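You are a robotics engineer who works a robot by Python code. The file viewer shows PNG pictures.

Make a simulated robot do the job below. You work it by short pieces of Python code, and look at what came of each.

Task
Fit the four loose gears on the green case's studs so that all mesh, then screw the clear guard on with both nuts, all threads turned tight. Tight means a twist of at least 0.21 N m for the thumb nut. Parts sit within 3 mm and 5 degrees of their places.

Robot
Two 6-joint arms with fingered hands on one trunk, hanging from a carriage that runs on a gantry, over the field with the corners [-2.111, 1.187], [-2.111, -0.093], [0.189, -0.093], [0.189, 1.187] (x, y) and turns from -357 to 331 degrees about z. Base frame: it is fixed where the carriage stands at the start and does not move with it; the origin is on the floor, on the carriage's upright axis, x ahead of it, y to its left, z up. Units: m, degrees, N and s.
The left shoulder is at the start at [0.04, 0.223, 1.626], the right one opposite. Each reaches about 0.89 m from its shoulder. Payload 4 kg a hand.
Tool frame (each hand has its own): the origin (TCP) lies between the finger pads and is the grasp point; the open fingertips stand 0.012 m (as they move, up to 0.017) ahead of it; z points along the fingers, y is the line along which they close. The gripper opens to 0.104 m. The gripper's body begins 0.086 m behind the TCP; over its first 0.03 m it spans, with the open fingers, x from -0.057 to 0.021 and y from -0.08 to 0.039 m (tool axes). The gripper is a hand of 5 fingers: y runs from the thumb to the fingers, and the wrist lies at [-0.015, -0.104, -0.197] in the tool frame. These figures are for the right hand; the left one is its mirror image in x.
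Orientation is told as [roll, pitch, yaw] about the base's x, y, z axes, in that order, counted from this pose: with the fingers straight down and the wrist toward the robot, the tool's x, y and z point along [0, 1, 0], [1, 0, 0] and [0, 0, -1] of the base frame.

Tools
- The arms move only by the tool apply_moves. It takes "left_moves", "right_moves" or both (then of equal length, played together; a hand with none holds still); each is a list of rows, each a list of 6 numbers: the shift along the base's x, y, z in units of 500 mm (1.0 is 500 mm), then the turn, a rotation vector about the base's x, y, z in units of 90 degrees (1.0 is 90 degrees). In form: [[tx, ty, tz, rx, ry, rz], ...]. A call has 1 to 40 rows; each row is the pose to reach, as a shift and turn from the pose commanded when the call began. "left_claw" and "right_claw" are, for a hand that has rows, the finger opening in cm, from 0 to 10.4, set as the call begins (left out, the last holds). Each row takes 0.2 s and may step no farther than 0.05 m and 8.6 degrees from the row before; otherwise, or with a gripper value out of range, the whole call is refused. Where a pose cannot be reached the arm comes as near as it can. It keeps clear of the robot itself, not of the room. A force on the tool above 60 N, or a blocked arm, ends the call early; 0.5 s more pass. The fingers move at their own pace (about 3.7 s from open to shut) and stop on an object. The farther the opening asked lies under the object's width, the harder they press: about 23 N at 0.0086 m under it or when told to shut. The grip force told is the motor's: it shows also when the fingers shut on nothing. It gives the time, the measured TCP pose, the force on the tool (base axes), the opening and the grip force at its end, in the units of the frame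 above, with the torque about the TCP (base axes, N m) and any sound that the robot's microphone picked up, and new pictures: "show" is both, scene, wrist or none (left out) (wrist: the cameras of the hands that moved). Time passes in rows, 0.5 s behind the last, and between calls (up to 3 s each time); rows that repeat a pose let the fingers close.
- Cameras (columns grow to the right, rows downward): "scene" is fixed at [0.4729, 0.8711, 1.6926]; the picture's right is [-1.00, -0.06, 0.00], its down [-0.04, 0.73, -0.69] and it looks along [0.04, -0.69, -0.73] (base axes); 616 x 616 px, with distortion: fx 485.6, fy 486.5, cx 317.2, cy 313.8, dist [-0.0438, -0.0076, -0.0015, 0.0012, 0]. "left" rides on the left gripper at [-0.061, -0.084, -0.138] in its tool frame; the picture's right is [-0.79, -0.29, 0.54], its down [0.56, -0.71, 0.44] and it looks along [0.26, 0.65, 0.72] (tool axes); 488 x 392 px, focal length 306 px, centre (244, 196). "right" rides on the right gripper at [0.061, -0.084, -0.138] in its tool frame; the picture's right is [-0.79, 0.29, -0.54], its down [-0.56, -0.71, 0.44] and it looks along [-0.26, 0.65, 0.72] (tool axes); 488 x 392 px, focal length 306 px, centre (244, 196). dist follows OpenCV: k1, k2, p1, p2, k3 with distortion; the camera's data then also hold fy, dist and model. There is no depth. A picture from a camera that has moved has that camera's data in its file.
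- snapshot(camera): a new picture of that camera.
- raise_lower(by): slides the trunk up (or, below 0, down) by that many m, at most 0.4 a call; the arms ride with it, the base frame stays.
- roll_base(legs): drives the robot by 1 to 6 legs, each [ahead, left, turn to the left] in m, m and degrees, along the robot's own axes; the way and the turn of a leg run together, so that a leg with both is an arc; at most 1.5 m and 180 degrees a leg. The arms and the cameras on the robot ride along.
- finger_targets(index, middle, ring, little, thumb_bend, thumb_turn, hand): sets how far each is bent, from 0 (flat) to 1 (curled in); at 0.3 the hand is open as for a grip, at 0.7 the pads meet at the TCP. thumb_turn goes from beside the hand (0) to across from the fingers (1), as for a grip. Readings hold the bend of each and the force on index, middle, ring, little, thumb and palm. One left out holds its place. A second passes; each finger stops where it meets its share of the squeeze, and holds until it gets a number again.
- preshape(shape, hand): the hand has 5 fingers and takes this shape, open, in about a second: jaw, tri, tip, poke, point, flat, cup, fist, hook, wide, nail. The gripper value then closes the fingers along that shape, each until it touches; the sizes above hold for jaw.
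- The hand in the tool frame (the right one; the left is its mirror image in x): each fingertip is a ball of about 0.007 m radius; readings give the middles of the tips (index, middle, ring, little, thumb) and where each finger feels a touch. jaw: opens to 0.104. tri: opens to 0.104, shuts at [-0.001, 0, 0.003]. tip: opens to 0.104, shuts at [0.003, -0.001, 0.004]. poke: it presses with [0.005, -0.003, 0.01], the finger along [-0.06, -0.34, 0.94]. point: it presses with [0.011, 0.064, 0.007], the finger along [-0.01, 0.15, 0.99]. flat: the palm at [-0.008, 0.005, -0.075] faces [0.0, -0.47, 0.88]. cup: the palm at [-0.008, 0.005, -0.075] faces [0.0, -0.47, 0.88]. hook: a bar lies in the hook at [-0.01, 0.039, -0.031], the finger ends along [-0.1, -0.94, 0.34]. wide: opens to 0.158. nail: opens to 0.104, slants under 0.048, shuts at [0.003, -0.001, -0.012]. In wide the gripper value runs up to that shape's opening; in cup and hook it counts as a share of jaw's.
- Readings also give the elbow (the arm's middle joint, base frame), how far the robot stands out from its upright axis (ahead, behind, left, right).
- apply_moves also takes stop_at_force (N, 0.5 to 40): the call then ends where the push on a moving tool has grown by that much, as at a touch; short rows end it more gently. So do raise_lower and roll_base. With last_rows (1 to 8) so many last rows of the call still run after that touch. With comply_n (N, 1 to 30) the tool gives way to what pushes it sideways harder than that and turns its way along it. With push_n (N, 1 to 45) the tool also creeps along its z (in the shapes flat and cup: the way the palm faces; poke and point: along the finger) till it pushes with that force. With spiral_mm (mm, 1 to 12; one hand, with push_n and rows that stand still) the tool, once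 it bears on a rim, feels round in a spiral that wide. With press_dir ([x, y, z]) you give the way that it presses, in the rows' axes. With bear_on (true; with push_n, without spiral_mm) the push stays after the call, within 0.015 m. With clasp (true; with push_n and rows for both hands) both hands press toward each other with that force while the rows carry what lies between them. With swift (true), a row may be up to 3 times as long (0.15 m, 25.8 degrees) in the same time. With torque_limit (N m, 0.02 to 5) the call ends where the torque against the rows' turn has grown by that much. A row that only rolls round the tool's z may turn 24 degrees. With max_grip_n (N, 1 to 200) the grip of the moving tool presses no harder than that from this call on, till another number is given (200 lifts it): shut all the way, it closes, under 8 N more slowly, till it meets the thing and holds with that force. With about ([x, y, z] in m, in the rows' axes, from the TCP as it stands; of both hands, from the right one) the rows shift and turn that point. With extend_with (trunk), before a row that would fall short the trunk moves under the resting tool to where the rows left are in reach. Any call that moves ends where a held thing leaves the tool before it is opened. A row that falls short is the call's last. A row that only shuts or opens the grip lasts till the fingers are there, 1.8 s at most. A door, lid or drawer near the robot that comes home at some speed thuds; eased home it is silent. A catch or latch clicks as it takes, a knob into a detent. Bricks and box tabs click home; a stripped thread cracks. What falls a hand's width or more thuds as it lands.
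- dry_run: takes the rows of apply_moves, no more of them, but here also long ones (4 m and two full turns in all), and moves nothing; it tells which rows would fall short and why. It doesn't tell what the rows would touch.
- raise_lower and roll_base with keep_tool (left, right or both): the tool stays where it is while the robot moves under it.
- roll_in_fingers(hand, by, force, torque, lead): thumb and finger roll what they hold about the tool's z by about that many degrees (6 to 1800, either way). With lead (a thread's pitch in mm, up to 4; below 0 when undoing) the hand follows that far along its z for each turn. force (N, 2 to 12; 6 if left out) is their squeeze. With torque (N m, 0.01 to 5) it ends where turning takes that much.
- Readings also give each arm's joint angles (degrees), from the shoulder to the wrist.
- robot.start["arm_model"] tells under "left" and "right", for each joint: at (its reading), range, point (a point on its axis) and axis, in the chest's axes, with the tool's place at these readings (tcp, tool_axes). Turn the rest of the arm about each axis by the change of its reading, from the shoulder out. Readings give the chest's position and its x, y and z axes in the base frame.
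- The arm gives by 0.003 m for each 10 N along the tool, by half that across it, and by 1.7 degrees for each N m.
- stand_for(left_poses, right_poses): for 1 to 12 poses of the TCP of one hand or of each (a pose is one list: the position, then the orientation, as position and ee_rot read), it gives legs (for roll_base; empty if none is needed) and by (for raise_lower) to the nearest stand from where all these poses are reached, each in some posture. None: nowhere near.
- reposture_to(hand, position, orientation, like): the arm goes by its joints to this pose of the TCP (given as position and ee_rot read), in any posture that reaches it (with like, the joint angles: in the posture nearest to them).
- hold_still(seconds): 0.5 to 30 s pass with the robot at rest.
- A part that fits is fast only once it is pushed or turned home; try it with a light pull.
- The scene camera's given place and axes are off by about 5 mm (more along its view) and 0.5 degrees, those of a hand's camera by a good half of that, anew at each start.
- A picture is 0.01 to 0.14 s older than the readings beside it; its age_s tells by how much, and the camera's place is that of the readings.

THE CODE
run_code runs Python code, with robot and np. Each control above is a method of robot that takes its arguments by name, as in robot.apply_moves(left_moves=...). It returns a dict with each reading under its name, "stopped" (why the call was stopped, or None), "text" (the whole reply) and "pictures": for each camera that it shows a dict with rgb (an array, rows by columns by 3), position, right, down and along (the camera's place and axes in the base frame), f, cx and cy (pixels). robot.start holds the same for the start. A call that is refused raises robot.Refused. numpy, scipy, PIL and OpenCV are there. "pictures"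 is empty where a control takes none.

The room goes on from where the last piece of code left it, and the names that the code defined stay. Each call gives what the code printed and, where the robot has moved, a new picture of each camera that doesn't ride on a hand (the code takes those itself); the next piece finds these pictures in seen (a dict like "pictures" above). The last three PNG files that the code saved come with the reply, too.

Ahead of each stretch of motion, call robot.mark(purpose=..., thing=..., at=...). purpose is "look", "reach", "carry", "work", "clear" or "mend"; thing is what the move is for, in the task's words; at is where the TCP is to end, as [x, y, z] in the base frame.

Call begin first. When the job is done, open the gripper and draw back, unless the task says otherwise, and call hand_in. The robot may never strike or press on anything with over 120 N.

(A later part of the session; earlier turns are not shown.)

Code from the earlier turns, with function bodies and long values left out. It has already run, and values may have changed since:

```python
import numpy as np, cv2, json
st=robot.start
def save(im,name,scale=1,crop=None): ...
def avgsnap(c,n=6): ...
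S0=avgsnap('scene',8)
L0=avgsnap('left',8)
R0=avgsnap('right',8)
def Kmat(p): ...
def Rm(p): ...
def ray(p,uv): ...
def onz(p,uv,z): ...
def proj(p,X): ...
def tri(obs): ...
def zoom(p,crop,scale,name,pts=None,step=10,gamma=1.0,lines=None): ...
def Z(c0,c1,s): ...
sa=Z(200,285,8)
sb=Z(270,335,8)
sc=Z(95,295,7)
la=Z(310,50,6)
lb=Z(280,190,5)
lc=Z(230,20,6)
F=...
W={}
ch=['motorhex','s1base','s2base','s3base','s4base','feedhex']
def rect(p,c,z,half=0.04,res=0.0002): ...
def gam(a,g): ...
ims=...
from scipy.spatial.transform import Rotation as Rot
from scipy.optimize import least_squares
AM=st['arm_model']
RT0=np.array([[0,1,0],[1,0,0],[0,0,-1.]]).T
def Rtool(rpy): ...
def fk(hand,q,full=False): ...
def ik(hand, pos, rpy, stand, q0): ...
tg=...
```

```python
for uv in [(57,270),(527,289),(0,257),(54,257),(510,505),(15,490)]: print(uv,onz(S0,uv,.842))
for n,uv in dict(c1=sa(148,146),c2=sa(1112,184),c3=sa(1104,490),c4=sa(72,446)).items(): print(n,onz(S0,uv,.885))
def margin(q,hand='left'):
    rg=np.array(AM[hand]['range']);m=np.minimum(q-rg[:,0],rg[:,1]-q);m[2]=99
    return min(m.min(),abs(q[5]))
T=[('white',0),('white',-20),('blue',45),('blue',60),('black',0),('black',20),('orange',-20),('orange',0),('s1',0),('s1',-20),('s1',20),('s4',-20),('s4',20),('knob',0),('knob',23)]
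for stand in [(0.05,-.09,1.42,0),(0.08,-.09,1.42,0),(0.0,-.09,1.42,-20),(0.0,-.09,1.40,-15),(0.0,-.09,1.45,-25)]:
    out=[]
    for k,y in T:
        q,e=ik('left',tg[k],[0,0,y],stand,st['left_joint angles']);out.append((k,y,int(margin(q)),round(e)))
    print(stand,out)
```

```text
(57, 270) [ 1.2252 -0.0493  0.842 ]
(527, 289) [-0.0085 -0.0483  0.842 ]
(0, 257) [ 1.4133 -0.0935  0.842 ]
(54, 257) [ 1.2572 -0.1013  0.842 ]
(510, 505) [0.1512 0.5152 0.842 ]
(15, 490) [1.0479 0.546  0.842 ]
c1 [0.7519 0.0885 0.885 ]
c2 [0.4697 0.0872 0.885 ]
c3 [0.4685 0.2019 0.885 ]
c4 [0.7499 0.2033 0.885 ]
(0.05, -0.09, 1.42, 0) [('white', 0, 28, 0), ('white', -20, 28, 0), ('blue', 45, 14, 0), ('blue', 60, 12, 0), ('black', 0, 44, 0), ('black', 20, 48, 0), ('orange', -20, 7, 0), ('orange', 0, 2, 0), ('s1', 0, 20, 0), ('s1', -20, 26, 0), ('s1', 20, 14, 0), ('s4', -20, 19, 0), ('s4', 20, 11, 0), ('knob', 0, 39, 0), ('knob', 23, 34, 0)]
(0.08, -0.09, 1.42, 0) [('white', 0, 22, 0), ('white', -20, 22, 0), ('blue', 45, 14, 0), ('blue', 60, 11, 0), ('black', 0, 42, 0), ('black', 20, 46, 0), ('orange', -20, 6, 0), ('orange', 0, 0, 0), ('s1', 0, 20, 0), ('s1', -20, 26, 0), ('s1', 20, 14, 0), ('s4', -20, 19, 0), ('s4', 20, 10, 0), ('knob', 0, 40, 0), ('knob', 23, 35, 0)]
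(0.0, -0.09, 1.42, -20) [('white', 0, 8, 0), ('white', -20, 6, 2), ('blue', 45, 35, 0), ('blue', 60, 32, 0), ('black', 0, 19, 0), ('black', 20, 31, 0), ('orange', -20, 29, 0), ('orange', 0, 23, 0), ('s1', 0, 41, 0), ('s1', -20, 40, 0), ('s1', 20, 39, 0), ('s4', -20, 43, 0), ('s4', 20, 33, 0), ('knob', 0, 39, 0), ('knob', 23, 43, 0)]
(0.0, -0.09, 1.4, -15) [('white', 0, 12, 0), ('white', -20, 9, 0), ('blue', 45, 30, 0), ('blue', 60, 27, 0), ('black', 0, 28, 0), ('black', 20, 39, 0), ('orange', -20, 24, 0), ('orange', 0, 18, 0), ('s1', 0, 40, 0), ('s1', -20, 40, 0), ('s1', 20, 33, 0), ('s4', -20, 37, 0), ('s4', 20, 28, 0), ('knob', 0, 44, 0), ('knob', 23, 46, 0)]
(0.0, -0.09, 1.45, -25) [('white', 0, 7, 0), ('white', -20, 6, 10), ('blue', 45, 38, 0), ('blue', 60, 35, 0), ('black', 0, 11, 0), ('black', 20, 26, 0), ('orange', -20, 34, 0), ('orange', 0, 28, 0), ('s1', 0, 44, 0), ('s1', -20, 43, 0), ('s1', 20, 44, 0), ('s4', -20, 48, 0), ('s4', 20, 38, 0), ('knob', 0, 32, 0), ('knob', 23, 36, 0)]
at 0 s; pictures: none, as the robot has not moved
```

```python
def show(r,keys=('position','ee_rot','ft_force','ft_torque','opening','grip_force','finger forces','joint angles')):
    global last
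    last=r
    print('t',r['time'],'stopped:',r['stopped'])
    print('  '+'; '.join(f"{k} {r.get('left_'+k)}" for k in keys))
    base=set(st.keys())
    ex={k:v for k,v in r.items() if k not in base}
    if ex: print('  extra',ex)
V={'S0':S0,'L0':L0,'R0':R0}
L0['r']={k:v for k,v in st.items() if k!='pictures'}
def grab(name,n=4,cam='left'):
    p=avgsnap(cam,n);p['r']={k:v for k,v in last.items() if k!='pictures'};V[name]=p;return p
robot.mark(purpose='reach',thing='orange gear',at=[0.52,0.032,0.861])
r=robot.roll_base(legs=[[0.035,-0.075,-12]]);show(r);print(r['robot x, y, heading'],r['right_position'])
grab('L1')
rr=robot.snapshot(camera='left');print(rr.keys());print(rr['text'])
save(V['L1']['rgb'],'l.png',2)
```

```text
t 1.4 stopped: None
  position [0.4408, 0.1698, 1.181]; ee_rot [0.0, 0.0, -12.2]; ft_force [-0.7, -0.2, -0.1]; ft_torque [0.01, 0.0, -0.02]; opening 0.1036; grip_force 0.1; finger forces [0.0, 0.0, 0.0, 0.0, 0.1, 0.0]; joint angles [-24.2, 21.4, 0.0, 130.6, 10.9, -68.1, 14.8]
[0.03, -0.0766, -12.4] [0.6102, -0.2937, 0.9811]
dict_keys(['stopped', 'text', 'taken', 'pictures'])
taken
at 1 s; pictures: scene, l.png
```

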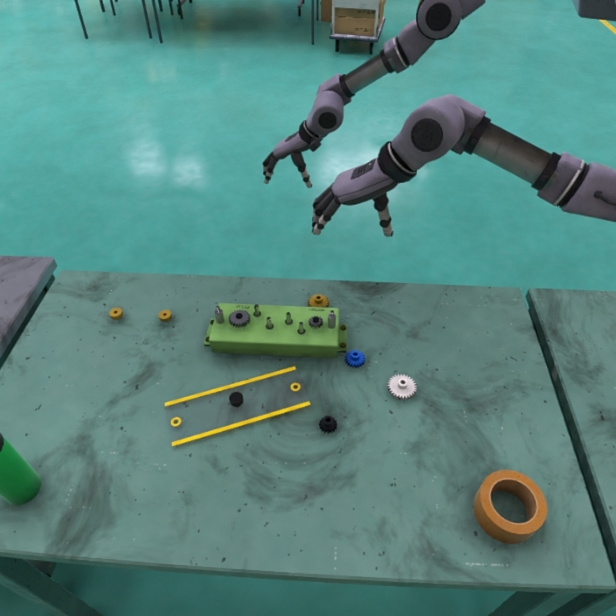

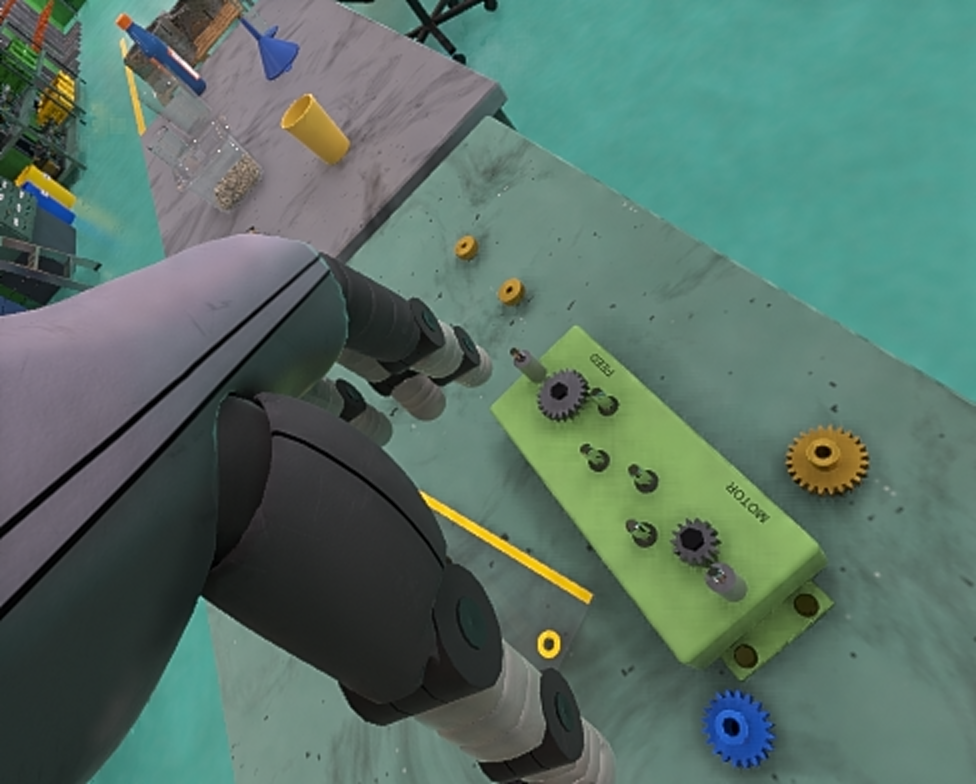

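```python
grab('S1',4,'scene')
r=robot.raise_lower(by=-0.2);show(r)
grab('L2a')
r=robot.preshape(shape='tri',hand='left');show(r);print(r['left_fingertips'],r['left_bend'],r['chest position'])
grab('L2');grab('S2',4,'scene')
save(V['L2']['rgb'],'l.png',2)
```

```text
t 4.2 stopped: None
  position [0.4408, 0.1698, 0.9813]; ee_rot [0.0, 0.0, -12.2]; ft_force [0.5, 0.7, 0.0]; ft_torque [0.0, 0.02, -0.01]; opening 0.1036; grip_force 0.0; finger forces [0.0, 0.0, 0.1, 0.0, 0.1, 0.0]; joint angles [-24.2, 21.5, 0.0, 130.8, 10.9, -68.3, 14.9]
t 5.1 stopped: None
  position [0.4407, 0.1699, 0.9811]; ee_rot [0.0, 0.0, -12.2]; ft_force [-0.4, -0.3, -0.1]; ft_torque [0.04, -0.02, 0.0]; opening 0.1037; grip_force 0.0; finger forces [0.1, 0.0, 0.0, 0.0, 0.0, 0.1]; joint angles [-24.2, 21.4, 0.0, 130.8, 10.9, -68.2, 14.9]
[[-0.0106, 0.0586, 0.0036], [0.0102, 0.0593, 0.0039], [0.0263, -0.0078, -0.0499], [0.0419, -0.0098, -0.0552], [0.0003, -0.0586, 0.0023]] [0.3, 0.3, 0.92, 0.92, 0.3, 0.98] [0.0275, -0.0776, 1.4258]
at 5 s; pictures: scene, l.png
```

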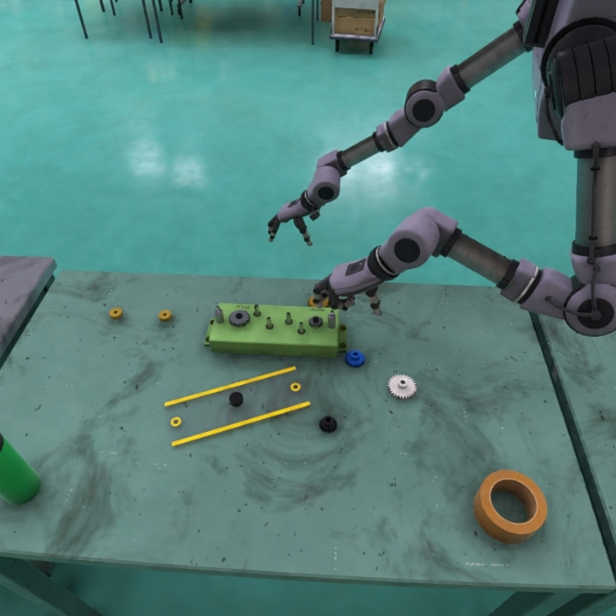

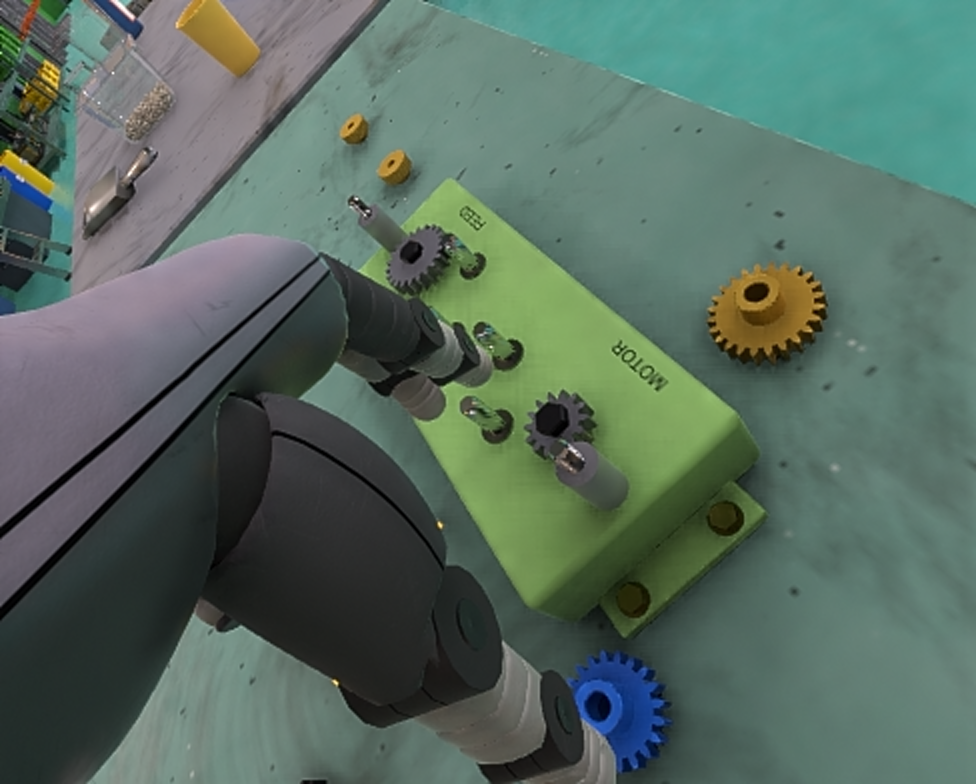

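```python
h=Z(0,0,2)
X,e=tri([(V['L1'],h(823,452)),(V['L2'],h(756,292)),(S0,sa(947,100))]);print(X,e)
def cur(): return np.array(last['left_position']),np.array(last['left_ee_rot'])
from scipy.interpolate import splprep,splev
def path_rows(pts,rpy=None,step=0.035,rstep=7.0,minrows=2,rad=0.03):
    """smooth path from the present pose through corner points (rounded), easing in and out"""
    p0,e0=cur();P=[p0]+[np.array(p,float) for p in pts]
    dense=[P[0]]
    for i in range(1,len(P)):
        if i<len(P)-1:
            a=P[i]-P[i-1];b=P[i+1]-P[i];la_=np.linalg.norm(a);lb_=np.linalg.norm(b)
            A=P[i]-a/la_*min(rad,la_*.45);B=P[i]+b/lb_*min(rad,lb_*.45)
            for t in np.linspace(0,1,15): dense.append((1-t)**2*A+2*t*(1-t)*P[i]+t*t*B)
        else: dense.append(P[i])
    dense=np.array(dense);s=np.r_[0,np.cumsum(np.linalg.norm(np.diff(dense,axis=0),axis=1))];L=s[-1]
    rv=np.zeros(3) if rpy is None else np.degrees(Rot.from_matrix(Rtool(rpy)@Rtool(e0).T).as_rotvec())
    n=max(minrows,int(np.ceil(1.3*L/step)),int(np.ceil(1.3*np.linalg.norm(rv)/rstep)))
    t=np.arange(1,n+1)/n;u=0.5*t+0.5*(3*t*t-2*t**3)
    rows=[]
    for ui in u:
        p=np.array([np.interp(ui*L,s,dense[:,k]) for k in range(3)])
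        rows.append(list((p-p0)/.5)+list(rv*ui/90))
    return rows
def go(pts,rpy=None,claw=None,step=0.035,rstep=7.0,minrows=2,rad=0.03,check=True,**kw):
    rows=path_rows(pts,rpy,step,rstep,minrows,rad)
    if check:
        d=robot.dry_run(left_moves=rows);print('dry:',d['text'][:200])
        if 'short' in d['text'] and 'no row' not in d['text'].lower() and 'none' not in d['text'].lower(): raise RuntimeError(d['text'])
    if claw is not None: kw['left_claw']=claw
    r=robot.apply_moves(left_moves=rows,**kw);show(r);return r
rows=path_rows([[0.515,0.035,0.965],[0.520,0.033,0.90]],[0,0,-10])
print(np.round(rows,3));d=robot.dry_run(left_moves=rows);print(d)
```

```text
[0.516  0.0375 0.863 ] [array([-1.03, -3.24]), array([-1.11, -0.3 ]), array([1.8 , 1.25])]
[[ 0.017 -0.031 -0.004  0.     0.     0.002]
 [ 0.041 -0.075 -0.009  0.     0.     0.005]
 [ 0.07  -0.127 -0.015  0.     0.     0.008]
 [ 0.101 -0.184 -0.022  0.     0.     0.012]
 [ 0.132 -0.24  -0.032  0.     0.     0.016]
 [ 0.152 -0.27  -0.077  0.     0.     0.019]
 [ 0.156 -0.273 -0.127  0.     0.     0.022]
 [ 0.159 -0.274 -0.162  0.     0.     0.024]]
{'stopped': None, 'text': "left hand would fall short: row 6, 7, 8 (row 6: the arm would meet the robot's body; short by 0.015 m and 0.0 degrees; another posture of the arm reaches the last pose; with extend_with the robot looks for a place from which the rows are in reach)\nleft fingertips at the last pose, as now bent (base frame): [[0.576, 0.012, 0.897], [0.58, 0.033, 0.896], [0.518, 0.06, 0.95], [0.518, 0.076, 0.956], [0.462, 0.043, 0.898]]", 'left hand would fall short': "row 6, 7, 8 (row 6: the arm would meet the robot's body; short by 0.015 m and 0.0 degrees; another posture of the arm reaches the last pose; with extend_with the robot looks for a place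 from which the rows are in reach)", 'left fingertips at the last pose, as now bent (base frame)': [[0.576, 0.012, 0.897], [0.58, 0.033, 0.896], [0.518, 0.06, 0.95], [0.518, 0.076, 0.956], [0.462, 0.043, 0.898]], 'pictures': {}}
at 5 s; pictures: scene
```

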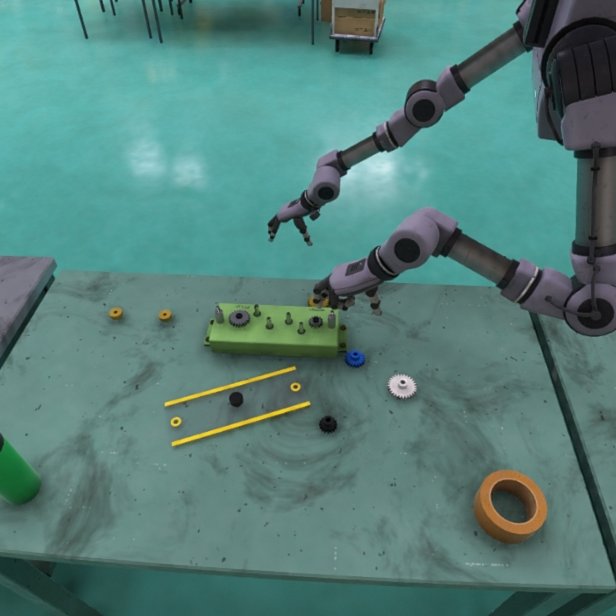

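```python
def reach(pos,rpy,verbose=False):
    p0,e0=cur();rv=np.degrees(Rot.from_matrix(Rtool(rpy)@Rtool(e0).T).as_rotvec())
    d=robot.dry_run(left_moves=[list((np.array(pos)-p0)/.5)+list(rv/90)])
    if verbose: print(d['text'])
    return 'left hand would fall short' not in d
def go(pts,rpy=None,claw=None,step=0.035,rstep=7.0,minrows=2,rad=0.03,check=True,**kw):
    rows=path_rows(pts,rpy,step,rstep,minrows,rad)
    if check:
        d=robot.dry_run(left_moves=rows)
        if 'left hand would fall short' in d: raise RuntimeError(d['text'])
    if claw is not None: kw['left_claw']=claw
    r=robot.apply_moves(left_moves=rows,**kw);show(r);return r
tg['orange']=[.516,.036,.86];tg['s2']=[.581,.137,.905];tg['s3']=[.622,.154,.905]
for k in ['orange','s1','s2','s3','s4','blue','white','black','knob','p1','p2']:
    print(k,[y for y in [-60,-45,-35,-25,-15,0,15,30,45,60] if reach(tg[k],[0,0,y])])
reach(tg['s1'],[0,0,-25],True)
```

```text
orange [-60, -45, -35, -25, -15]
s1 [-60, -45, -35, -25, -15, 0, 15, 30, 45, 60]
s2 [-60, -45, -35, -25, -15, 0, 15, 30, 45, 60]
s3 [-60, -45, -35, -25, -15, 0, 15, 30, 45, 60]
s4 [-60, -45, -35, -25, -15, 0, 15, 30, 45, 60]
blue [-60, -45, -35, -25, -15, 0, 15, 30, 45, 60]
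white [-60, -45, -35, -25, -15, 0, 15, 30, 45, 60]
black [-60, -45, -35, -25, -15, 0, 15, 30, 45, 60]
knob [-35, -25, -15, 0, 15, 30, 45, 60]
p1 [-60, -45, -35, -25, -15, 0, 15, 30, 45, 60]
p2 [-60, -45, -35, -25, -15, 0, 15, 30, 45, 60]
every row is in reach
left fingertips at the last pose, as now bent (base frame): [[0.598, 0.131, 0.902], [0.608, 0.149, 0.901], [0.555, 0.192, 0.955], [0.559, 0.208, 0.961], [0.497, 0.19, 0.903]]
at 5 s; pictures: scene
```

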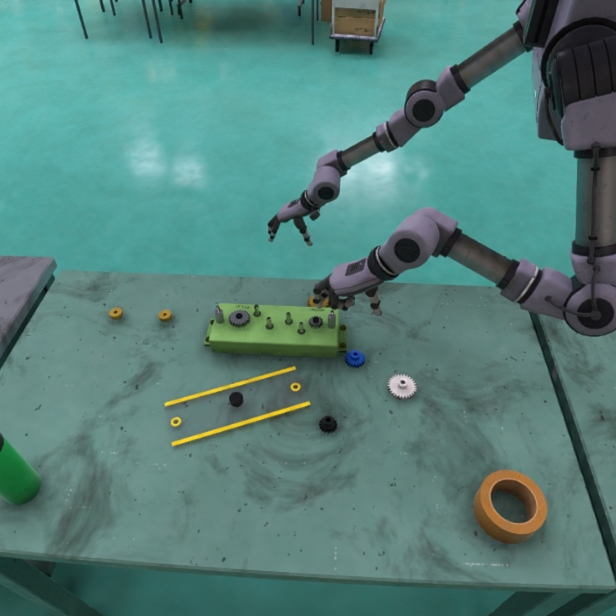

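```python
go([[0.512,0.040,0.968],[0.516,0.036,0.895]],[0,0,-25],claw=3.6,step=0.03)
r=robot.hold_still(seconds=0.5);show(r);print(r['left_fingertips'])
grab('L3');grab('S3',4,'scene')
save(V['L3']['rgb'],'l.png',2)
```

```text
t 7.6 stopped: None
  position [0.5165, 0.036, 0.8944]; ee_rot [-0.1, 0.3, -24.9]; ft_force [-0.1, 0.6, 0.0]; ft_torque [0.01, 0.0, 0.01]; opening 0.0375; grip_force 0.0; finger forces [0.0, 0.1, 0.1, 0.0, 0.0, 0.0]; joint angles [-3.7, -6.0, 0.0, 103.0, 3.5, -63.6, -15.7]
  extra {"left joints allow a turn about the tool's z of": [110.0, -10.0]}
t 8.2 stopped: None
  position [0.5162, 0.0369, 0.8945]; ee_rot [-0.1, 0.2, -24.9]; ft_force [0.6, -0.1, -0.8]; ft_torque [0.03, 0.0, 0.0]; opening 0.0374; grip_force 0.1; finger forces [0.0, 0.0, 0.0, 0.1, 0.0, 0.1]; joint angles [-3.8, -6.0, 0.0, 102.9, 3.5, -63.5, -15.7]
  extra {'left_mean force': [-0.02, -0.2, -0.01], 'right_mean force': [-0.08, -0.11, -0.11]}
[[-0.0087, 0.0238, 0.0041], [0.0095, 0.0251, 0.004], [0.0264, -0.0076, -0.0547], [0.0422, -0.0104, -0.0621], [0.0, -0.026, 0.0036]]
at 8 s; pictures: scene, l.png
```

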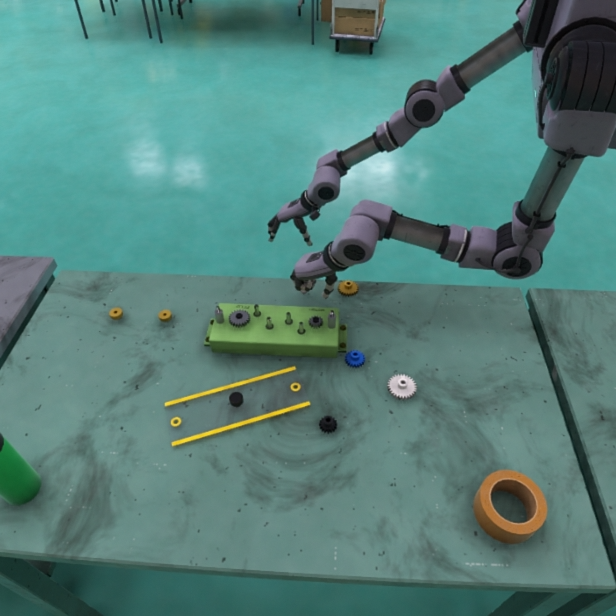

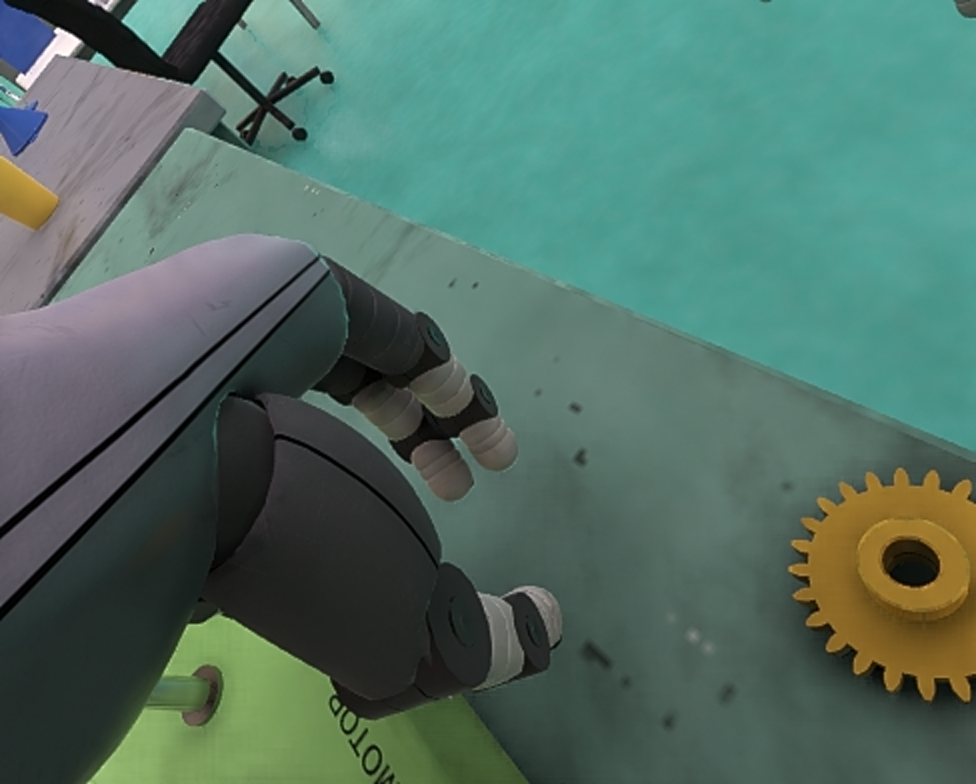

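```python
print(last['text'])
p=avgsnap('left',2)
print('left diff',np.abs(p['rgb']-V['L3']['rgb']).mean())
print(onz(V['L3'],h(912,562),0.863))
a=np.vstack([S0['rgb'][260:450,90:440],V['S3']['rgb'][260:450,90:440]])
save(a,'s.png',3.2)
```

```text
time: 8.2
left_position: [0.5162, 0.0369, 0.8945]
left_ee_rot: [-0.1, 0.2, -24.9]
left_ft_force: [0.6, -0.1, -0.8]
left_mean force: [-0.02, -0.2, -0.01]
left_ft_torque: [0.03, 0.0, 0.0]
left_opening: 0.0374
left_grip_force: 0.1
left_shape: tri
left_bend: [0.56, 0.56, 0.95, 0.96, 0.55, 1.0]
left_finger forces: [0.0, 0.0, 0.0, 0.1, 0.0, 0.1]
left_fingertips: [[-0.0087, 0.0238, 0.0041], [0.0095, 0.0251, 0.004], [0.0264, -0.0076, -0.0547], [0.0422, -0.0104, -0.0621], [0.0, -0.026, 0.0036]]
left_joint angles: [-3.8, -6.0, 0.0, 102.9, 3.5, -63.5, -15.7]
left_elbow: [0.1136, 0.0924, 1.0804]
right_position: [0.6102, -0.2945, 0.7818]
right_ee_rot: [0.0, 0.0, -12.1]
right_ft_force: [0.4, 0.2, -0.7]
right_mean force: [-0.08, -0.11, -0.11]
right_ft_torque: [-0.02, 0.04, -0.03]
right_opening: 0.1039
right_grip_force: 0.0
right_shape: jaw
right_bend: [0.3, 0.3, 0.3, 0.3, 0.3, 0.98]
right_finger forces: [0.1, 0.1, 0.0, 0.1, 0.1, 0.1]
right_fingertips: [[0.0106, 0.0573, 0.0029], [-0.0104, 0.0591, 0.0039], [-0.0313, 0.0586, 0.0001], [-0.0553, 0.0543, -0.0179], [-0.0003, -0.0591, 0.0018]]
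right_joint angles: [41.7, -5.1, 0.0, 13.3, 163.9, 18.7, -164.3]
right_elbow: [0.271, -0.3258, 1.1877]
trunk travel left (down, up): [-0.599, 0.201]
robot x, y, heading: [0.0302, -0.0769, -12.4]
stands out: [0.692, 0.094, 0.295, 0.283]
chest position: [0.0275, -0.0776, 1.4258]
chest axes: [[0.9777, -0.2099, 0.0], [0.2099, 0.9777, 0.0], [0.0, 0.0, 1.0]]
left diff 3.1384817246570758
[ 0.4386 -0.0151  0.863 ]
at 8 s; pictures: s.png
```

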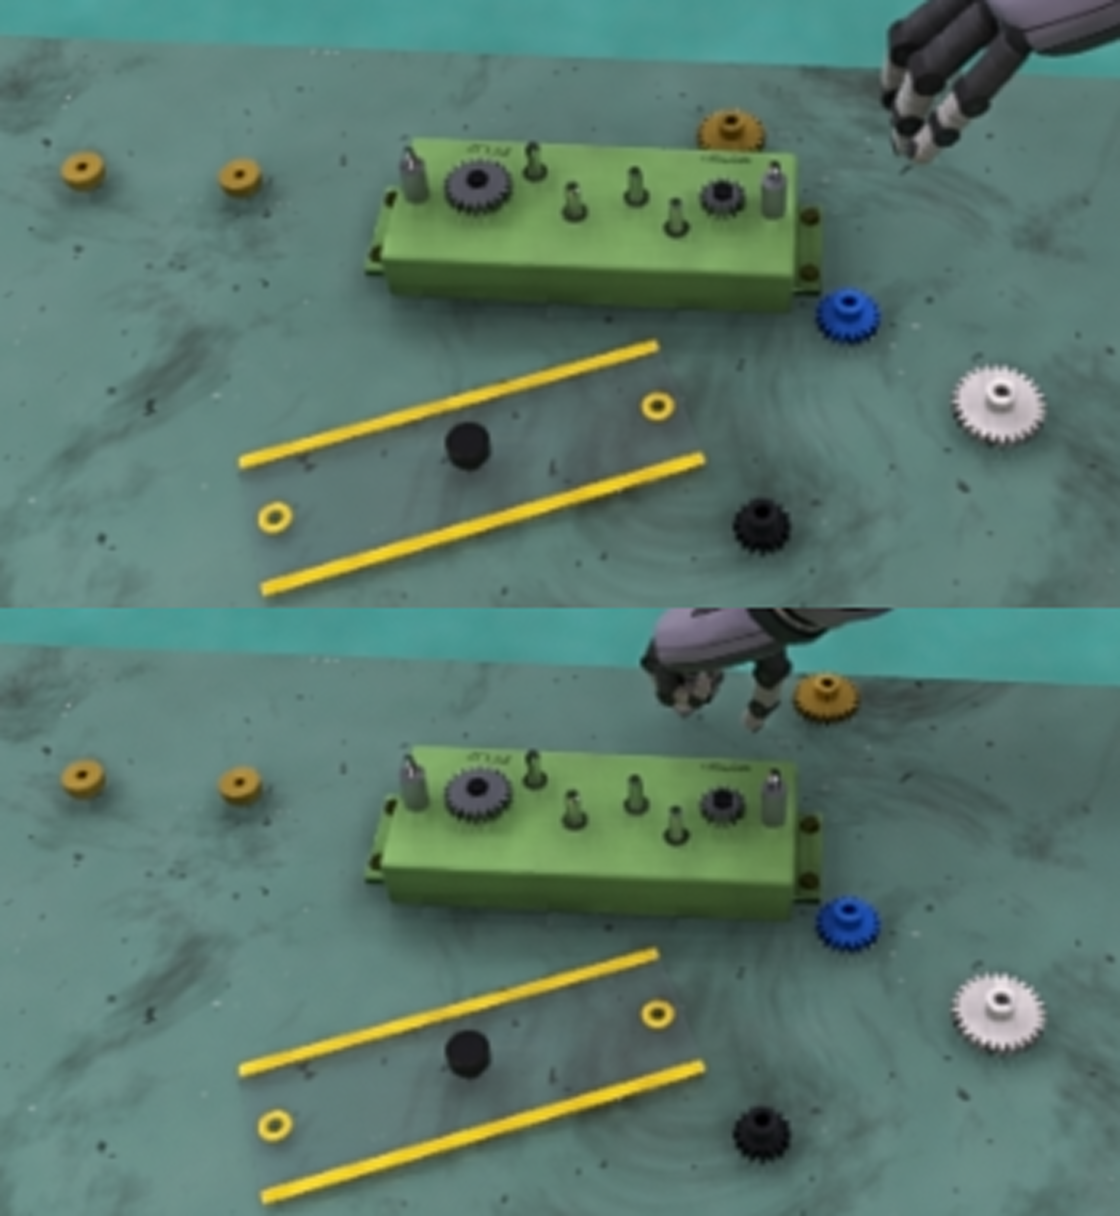

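```python
tg['orange']=[.4386,-.015,.86]
print([y for y in [-100,-90,-80,-70,-60,-50,-45,-35,-25] if reach(tg['orange'],[0,0,y])])
zoom(V['L1'],(220,110,440,350),5,'l1.png',gamma=.8)
zoom(V['L2'],(160,50,300,200),7,'l2.png',gamma=.8)
zoom(V['L2'],(220,140,440,330),6,'l3.png',gamma=.8)
```

```text
[-100, -90, -80, -70, -60, -50]
at 8 s; pictures: scene, l1.png, l2.png, l3.png
```

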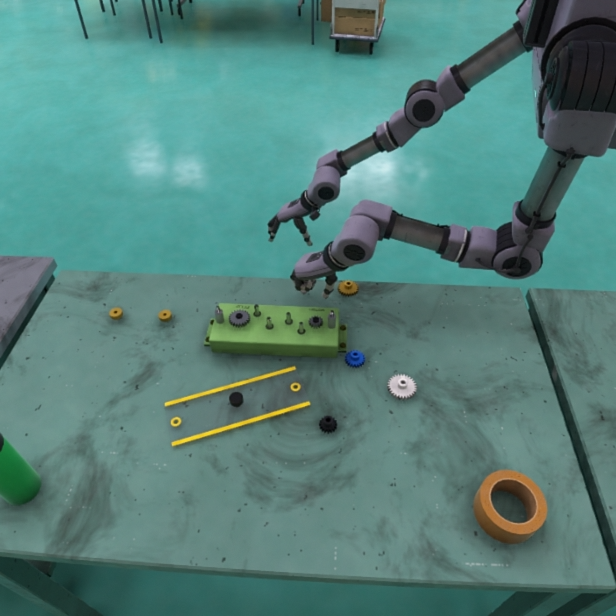

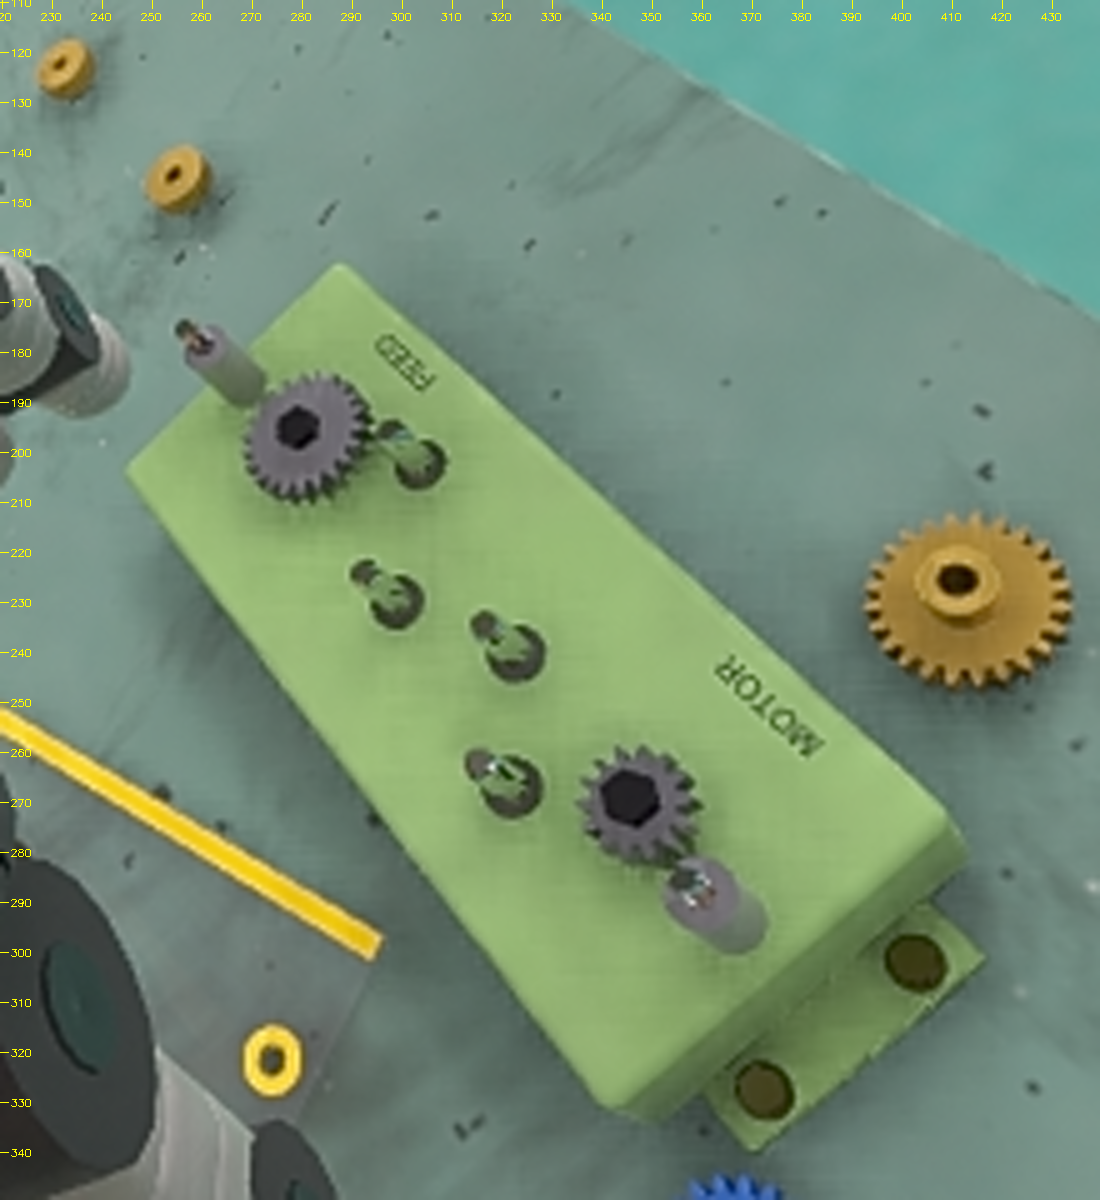

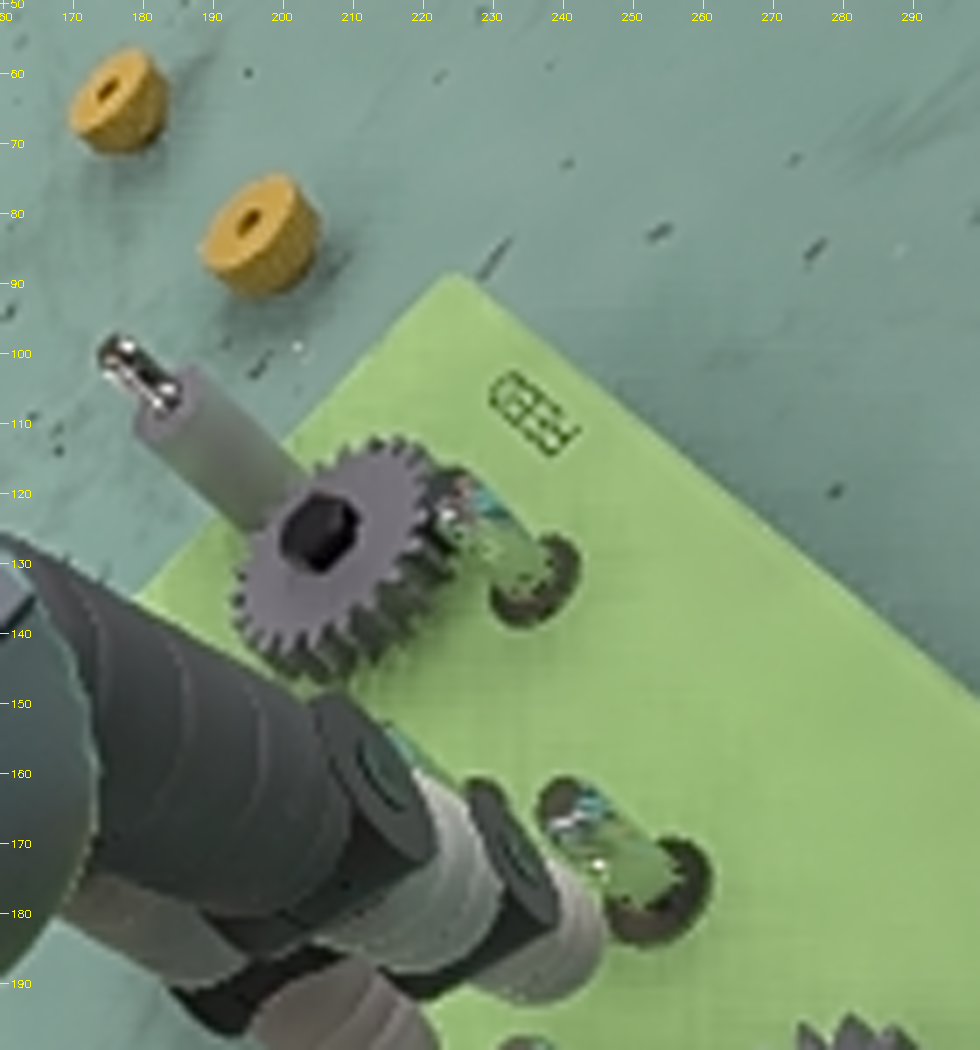

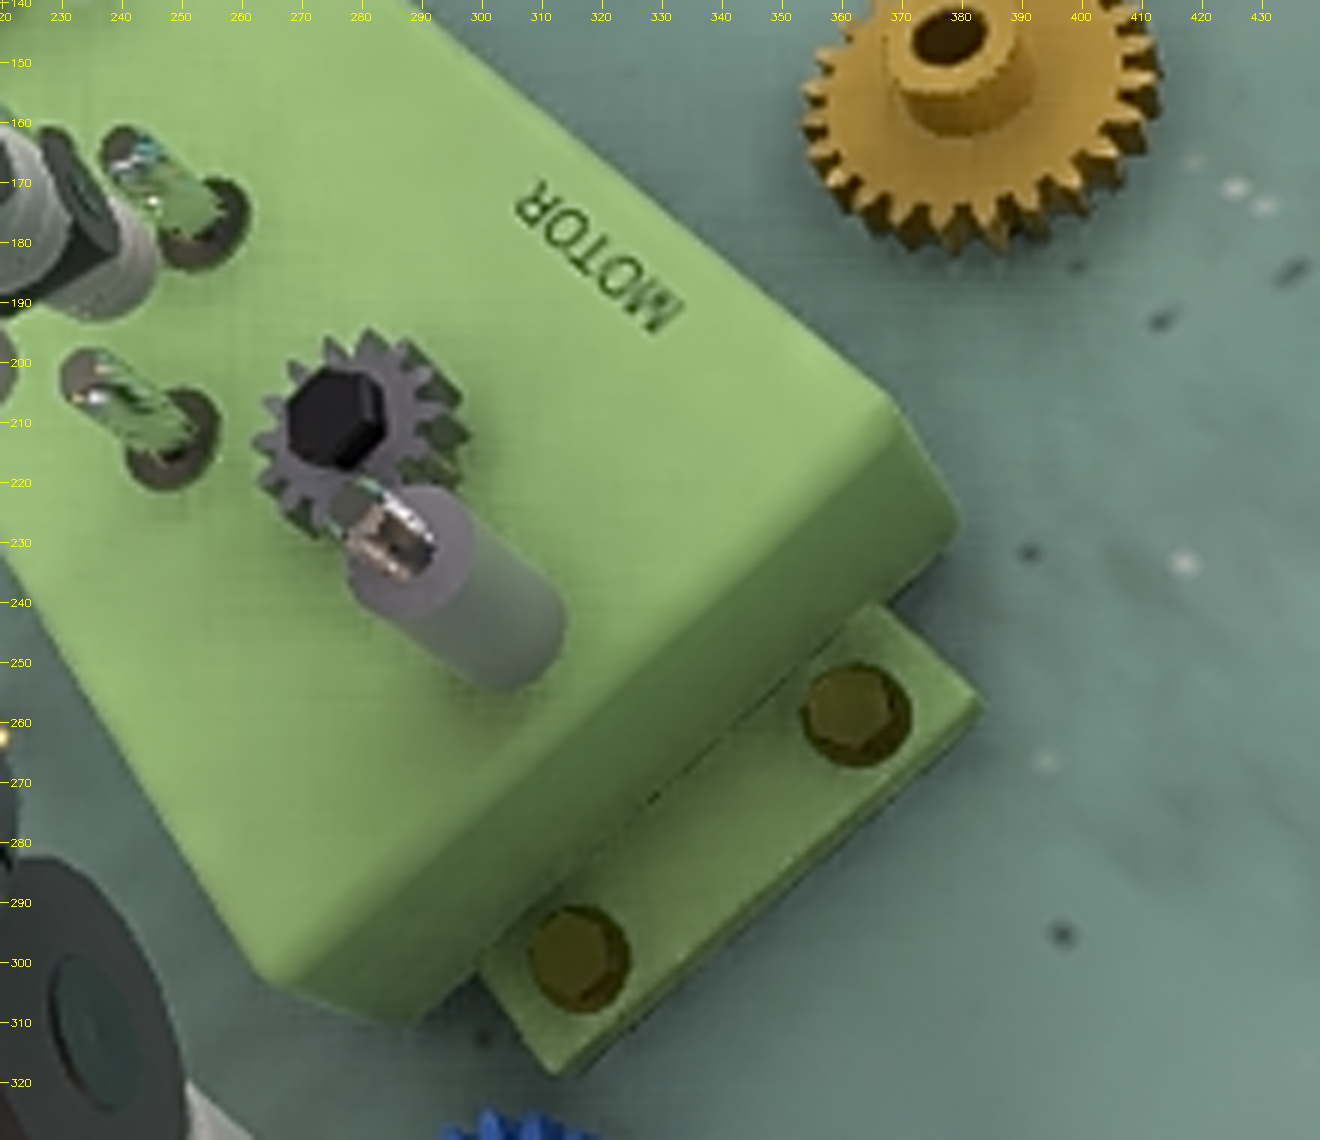

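```python
from scipy import ndimage as ndi
from scipy.sparse import lil_matrix
OBS={}  # name -> {view:(u,v)}
for k,(a,b) in F.items(): OBS[k]={'S0':a,'L0':b}
z1=Z(220,110,5);z2=Z(160,50,7);z3=Z(220,140,6)
def add(view,d):
    for k,v in d.items(): OBS.setdefault(k,{})[view]=v
add('L1',dict(nut2=z1(59,64),nut1=z1(174,174),feedhex=z1(296,427),motorhex=z1(629,797),s1base=z1(512,786),s2base=z1(515,652),s3base=z1(396,600),s4base=z1(419,464),s1top=z1(480,764),s2top=z1(486,626),s3top=z1(365,574),s4top=z1(391,434),p2top=z1(185,330),p1top=z1(682,877),bolt1=z1(915,961),bolt2=z1(763,1089),gring1=z1(272,1060),orange_old=z1(957,579)))
add('S0',dict(orange_old=sa(947,100)))
add('L2',dict(nut2=z2(108,91),nut1=z2(249,220),feedhex=z2(314,527),s2base=z2(660,892),s4base=z2(535,581),s2top=z2(565,804),p2top=z2(117,354),s1base=z3(173,439),s1top=z3(89,377),motorhex=z3(331,416),bolt1=z3(851,709),bolt2=z3(573,954),orange_old=z3(949,37),p1top=z3(359,509)))
add('L3',dict(s1base=h(201,695),orange_top=h(912,562)))
def blobs(p,sig):
    im=np.asarray(p['rgb'],float);g=np.log(im.mean(2)+10)
    d=ndi.gaussian_filter(g,sig)-ndi.gaussian_filter(g,sig*2.2)
    sm=ndi.gaussian_filter(im,(1.5,1.5,0))+1
    rg=sm[...,0]/sm[...,1];bg=sm[...,2]/sm[...,1]
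    m=(rg>.68)&(rg<.93)&(bg>.86)&(bg<1.03)
    m=ndi.binary_erosion(m,iterations=int(4+2*sig))
    a=np.abs(d);pk=(a==ndi.maximum_filter(a,int(6*sig)|1))&(a>.025)&m
    out=[]
    for v,u in zip(*np.nonzero(pk)):
        gx=(a[v,u+1]-a[v,u-1])/2;gy=(a[v+1,u]-a[v-1,u])/2
        H=np.array([[a[v,u+1]+a[v,u-1]-2*a[v,u],(a[v+1,u+1]+a[v-1,u-1]-a[v+1,u-1]-a[v-1,u+1])/4],[0,a[v+1,u]+a[v-1,u]-2*a[v,u]]]);H[1,0]=H[0,1]
        ev=np.linalg.eigvalsh(-H)
        if ev[0]<=0 or ev[1]/ev[0]>3.5: continue
        o=-np.linalg.solve(H,[gx,gy]);out.append((u+o[0],v+o[1],d[v,u]))
    return np.array(out).reshape(-1,3)
CAL={'he':np.zeros(6),'sc':np.zeros(6),'dv':{},'zt':.842,'X':{}}
def corr(p,d):
    R=Rm(p);q=dict(p)
    U,_,Vt=np.linalg.svd(R);R=U@Vt
    q['position']=np.array(p['position'])+R.T@d[:3]
    R2=Rot.from_rotvec(d[3:]).as_matrix().T@R
    q['right'],q['down'],q['along']=R2
    return q
def cam(n,C=None,dv=True):
    C=C or CAL
    if n[0]=='S': return corr(V[n],C['sc'])
    return corr(V[n],C['he']+(C['dv'].get(n,0) if dv else 0))
def fproj(p,X):
    Xc=(np.atleast_2d(X)-p['position'])@Rm(p).T;x=Xc[:,0]/Xc[:,2];y=Xc[:,1]/Xc[:,2]
    if 'dist' in p:
        k1,k2,p1,p2,k3=p['dist'];r2=x*x+y*y;f=1+k1*r2+k2*r2*r2
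        x,y=x*f+2*p1*x*y+p2*(r2+2*x*x),y*f+p1*(r2+2*y*y)+2*p2*x*y
    return np.c_[p['f']*x+p['cx']-.5,p.get('fy',p['f'])*y+p['cy']-.5]
proj=fproj
def ray(p,uv):
    d=np.array(p.get('dist',np.zeros(5)),float)
    x=cv2.undistortPoints(np.array([[uv]],float)+.5,Kmat(p),d)[0,0]
    v=Rm(p).T@np.array([x[0],x[1],1]); return np.array(p['position'],float),v/np.linalg.norm(v)
def BA(verbose=True):
    names=[k for k,o in OBS.items() if len(o)>=2]
    views=sorted({v for k in names for v in OBS[k]});lv=[v for v in views if v[0]=='L']
    X0=np.array([CAL['X'][k] if k in CAL['X'] else (onz(cam(list(OBS[k])[0]),list(OBS[k].values())[0],CAL['zt']) if k.startswith('dot') else tri([(cam(v),uv) for v,uv in OBS[k].items()])[0]) for k in names])
    isdot=np.array([k.startswith('dot') for k in names])
    idx={v:[i for i,k in enumerate(names) if v in OBS[k]] for v in views}
    uvs={v:np.array([OBS[names[i]][v] for i in idx[v]]) for v in views}
    sg=np.array([.25 if k.startswith('dot') else (.6 if (k.endswith('top') and k[0] in 'sp') or k.startswith('bolt') or k=='knob' else .3) for k in names])
    n0=13+6*len(lv)
    def un(x):
        C={'he':x[:6],'sc':x[6:12],'zt':x[12],'dv':{v:x[13+6*i:19+6*i] for i,v in enumerate(lv)}}
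        return C,x[n0:].reshape(-1,3)
    def f(x):
        C,X=un(x);r=[]
        for v in views:
            e=(fproj(cam(v,C),X[idx[v]])-uvs[v])/sg[idx[v],None]
            n=np.linalg.norm(e,axis=1,keepdims=True)+1e-9
            r.append((e*np.sqrt(4*np.log1p(n*n/4))/n).ravel())
        r.append((X[isdot,2]-C['zt'])/.00005)
        r.append(C['he']/np.r_[[.002]*3,[.004]*3]);r.append(C['sc']/np.r_[.004,.004,.008,[.007]*3])
        for v in lv: r.append(C['dv'][v]/np.r_[[.0005]*3,[.002]*3])
        return np.concatenate(r)
    x=np.r_[CAL['he'],CAL['sc'],CAL['zt'],np.concatenate([CAL['dv'].get(v,np.zeros(6)) for v in lv]),X0.ravel()]
    rowpt=np.r_[np.concatenate([np.repeat(idx[v],2) for v in views]),np.nonzero(isdot)[0]].astype(int)
    lam=1e-4
    for it in range(40):
        r0=f(x);J=np.zeros((len(r0),len(x)))
        for j in range(n0):
            y=x.copy();y[j]+=1e-7;J[:,j]=(f(y)-r0)/1e-7
        for k in range(3):
            y=x.copy();y[n0+k::3]+=1e-7;d=(f(y)-r0)/1e-7
            J[np.arange(len(rowpt)),n0+3*rowpt+k]=d[:len(rowpt)]
        H=J.T@J;dx=-np.linalg.solve(H,J.T@r0);s=1
        while s>1e-3 and (f(x+s*dx)**2).sum()>(r0**2).sum(): s/=2
        x=x+s*dx
        if np.abs(s*dx).max()<2e-6: break
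    C,X=un(x);CAL.update(C);CAL['X']={k:X[i] for i,k in enumerate(names)}
    sd=np.sqrt(np.diag(np.linalg.inv(H)))
    if verbose:
        print('he',C['he'][:3]*1e3,np.degrees(C['he'][3:]),'sd',sd[:3]*1e3,np.degrees(sd[3:6]));print('sc',C['sc'][:3]*1e3,np.degrees(C['sc'][3:]));print('zt',C['zt'],sd[12])
        for v in views:
            e=np.linalg.norm(fproj(cam(v),X[idx[v]])-uvs[v],axis=1)
            print(v,len(e),'med',round(np.median(e),2),'max',round(e.max(),2),*( [np.round(C['dv'][v][:3]*1e3,2),np.round(np.degrees(C['dv'][v][3:]),2)] if v in lv else []))
def match_dots(views,tol=2.0):
    for k in [k for k in OBS if k.startswith('dot')]: del OBS[k];CAL['X'].pop(k,None)
    tracks=[]
    for v in views:
        c=cam(v);B=blobs(c,V[v].get('sig',1.0 if (v[0]=='S' or c['position'][2]>1.2) else 1.6))
        for u,w,s in B:
            X=onz(c,(u,w),CAL['zt'])
            if not(-0<X[0]<1.15 and -.04<X[1]<.6): continue
            res=np.linalg.norm(X-c['position'])/c['f']
            if abs(X[2]-c['position'][2])/np.linalg.norm(X-c['position'])<.4: continue
            best=None
            for t in tracks:
                if v in t['o'] or t['s']*s<0: continue
                d=np.linalg.norm(t['X']-X)
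                if d<tol*max(res,t['res']) and(best is None or d<best[0]): best=(d,t)
            if best:
                t=best[1];t['o'][v]=(u,w)
                if res<t['res']: t['X']=X;t['res']=res
            else: tracks.append({'X':X,'s':s,'res':res,'o':{v:(u,w)}})
    for i,t in enumerate(tracks):
        if len(t['o'])>=2: OBS['dot%d'%i]=t['o']
BA();match_dots(['L2','L1','L0','S0','L3'],2.5);BA();match_dots(['L2','L1','L0','S0','L3'],1.5);BA()
for k,X in CAL['X'].items():
    if not k.startswith('dot'): print(k,X)
print(onz(cam('L3'),h(912,562),CAL['X']['orange_old'][2]))
```

```text
he [-0.9861 -0.2322  0.5786] [-0.1806 -0.0235  0.1586] sd [1.8449 1.7949 1.8643] [0.146  0.1383 0.1543]
sc [1.1341 1.1002 0.4636] [0.0689 0.4292 0.1544]
zt 0.8485930272350332 0.0026024912419121407
L0 34 med 0.1 max 0.67 [0.14 0.47 0.15] [-0.1  -0.04  0.07]
L1 18 med 0.17 max 0.59 [ 0.15 -0.39 -0.13] [ 0.09  0.05 -0.1 ]
L2 14 med 0.2 max 0.39 [-0.34 -0.12  0.04] [-0.03 -0.01  0.07]
L3 1 med 78.42 max 78.42 [-0.    0.02 -0.02] [-0.01 -0.   -0.  ]
S0 35 med 0.12 max 0.54
he [-0.6537 -1.3018  0.8964] [-0.2159  0.0388  0.0589] sd [1.6867 1.5475 1.7058] [0.1    0.0923 0.1094]
sc [2.1271 0.8356 3.3302] [0.1352 0.359  0.1114]
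zt 0.8495040925456105 0.002020936907889624
L0 130 med 0.1 max 2.11 [0.12 0.76 0.28] [-0.05 -0.02  0.03]
L1 81 med 0.09 max 0.52 [ 0.3  -0.91 -0.25] [ 0.05 -0.02 -0.08]
L2 45 med 0.11 max 0.78 [-0.68 -0.28  0.21] [0.01 0.   0.07]
L3 11 med 0.07 max 77.4 [ 0.23  0.35 -0.19] [-0.07  0.05 -0.01]
S0 125 med 0.1 max 2.33
he [-0.7372 -1.363   1.0192] [-0.2144  0.044   0.0481] sd [1.6868 1.548  1.706 ] [0.1002 0.0923 0.1094]
sc [2.2789 0.6946 3.4851] [0.1237 0.3419 0.1153]
zt 0.8494292919854682 0.002020929928506241
L0 129 med 0.1 max 0.78 [0.12 0.79 0.34] [-0.05 -0.02  0.03]
L1 80 med 0.09 max 0.51 [ 0.27 -0.9  -0.29] [ 0.05 -0.03 -0.08]
L2 45 med 0.1 max 0.55 [-0.67 -0.3   0.2 ] [0.01 0.   0.08]
L3 11 med 0.07 max 77.41 [ 0.23  0.33 -0.19] [-0.06  0.05 -0.01]
S0 122 med 0.1 max 0.81
white_top [0.3235 0.2777 0.8718]
blue_top [0.4212 0.2091 0.8715]
black_top [0.4737 0.3744 0.8715]
gring1 [0.5442 0.289  0.8545]
gring2 [0.7727 0.3859 0.8541]
nut1 [0.8669 0.1111 0.8658]
nut2 [0.9856 0.1112 0.8659]
knob [0.6584 0.3372 0.8758]
bolt1 [0.4484 0.1228 0.8591]
bolt2 [0.4484 0.1749 0.8594]
motorhex [0.5099 0.1465 0.9093]
feedhex [0.6798 0.145  0.9098]
s1base [0.5402 0.1699 0.8947]
s2base [0.5704 0.1429 0.8945]
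s3base [0.6115 0.1596 0.8952]
s4base [0.6436 0.1238 0.8949]
s1top [0.5399 0.1699 0.9193]
s2top [0.5698 0.143  0.9199]
s3top [0.6108 0.1594 0.9202]
s4top [0.6427 0.1236 0.9203]
p1top [0.4756 0.1487 0.937 ]
p2top [0.7227 0.1491 0.9377]
orange_old [0.5095 0.0413 0.8722]
[ 0.4378 -0.0134  0.8722]
at 8 s; pictures: none, as the robot has not moved
```

```python
OBS['s2base']['L3']=OBS['s1base'].pop('L3');BA(False)
robot.mark(purpose='reach',thing='orange gear',at=[0.438,-0.0134,0.872])
go([[0.445,-0.008,0.902],[0.4378,-0.0134,0.891]],[0,0,-60],claw=3.2,step=0.025)
grab('L4')
print(last['left_fingertips'])
save(V['L4']['rgb'],'l.png',2)
```

```text
t 10.1 stopped: None
  position [0.4385, -0.0129, 0.8902]; ee_rot [0.0, -0.2, -60.1]; ft_force [0.0, 0.4, 0.6]; ft_torque [0.0, -0.01, -0.01]; opening 0.0312; grip_force 0.1; finger forces [0.2, 0.0, 0.1, 0.0, 0.1, 0.0]; joint angles [-8.8, -8.8, 0.0, 110.4, 19.9, -77.6, -51.4]
  extra {"left joints allow a turn about the tool's z of": [70.0, 0.0]}
[[-0.0075, 0.0237, 0.0037], [0.0099, 0.0231, 0.0036], [0.0264, -0.0076, -0.0547], [0.0416, -0.0102, -0.0603], [-0.0003, -0.0236, 0.0034]]
at 10 s; pictures: scene, l.png
```

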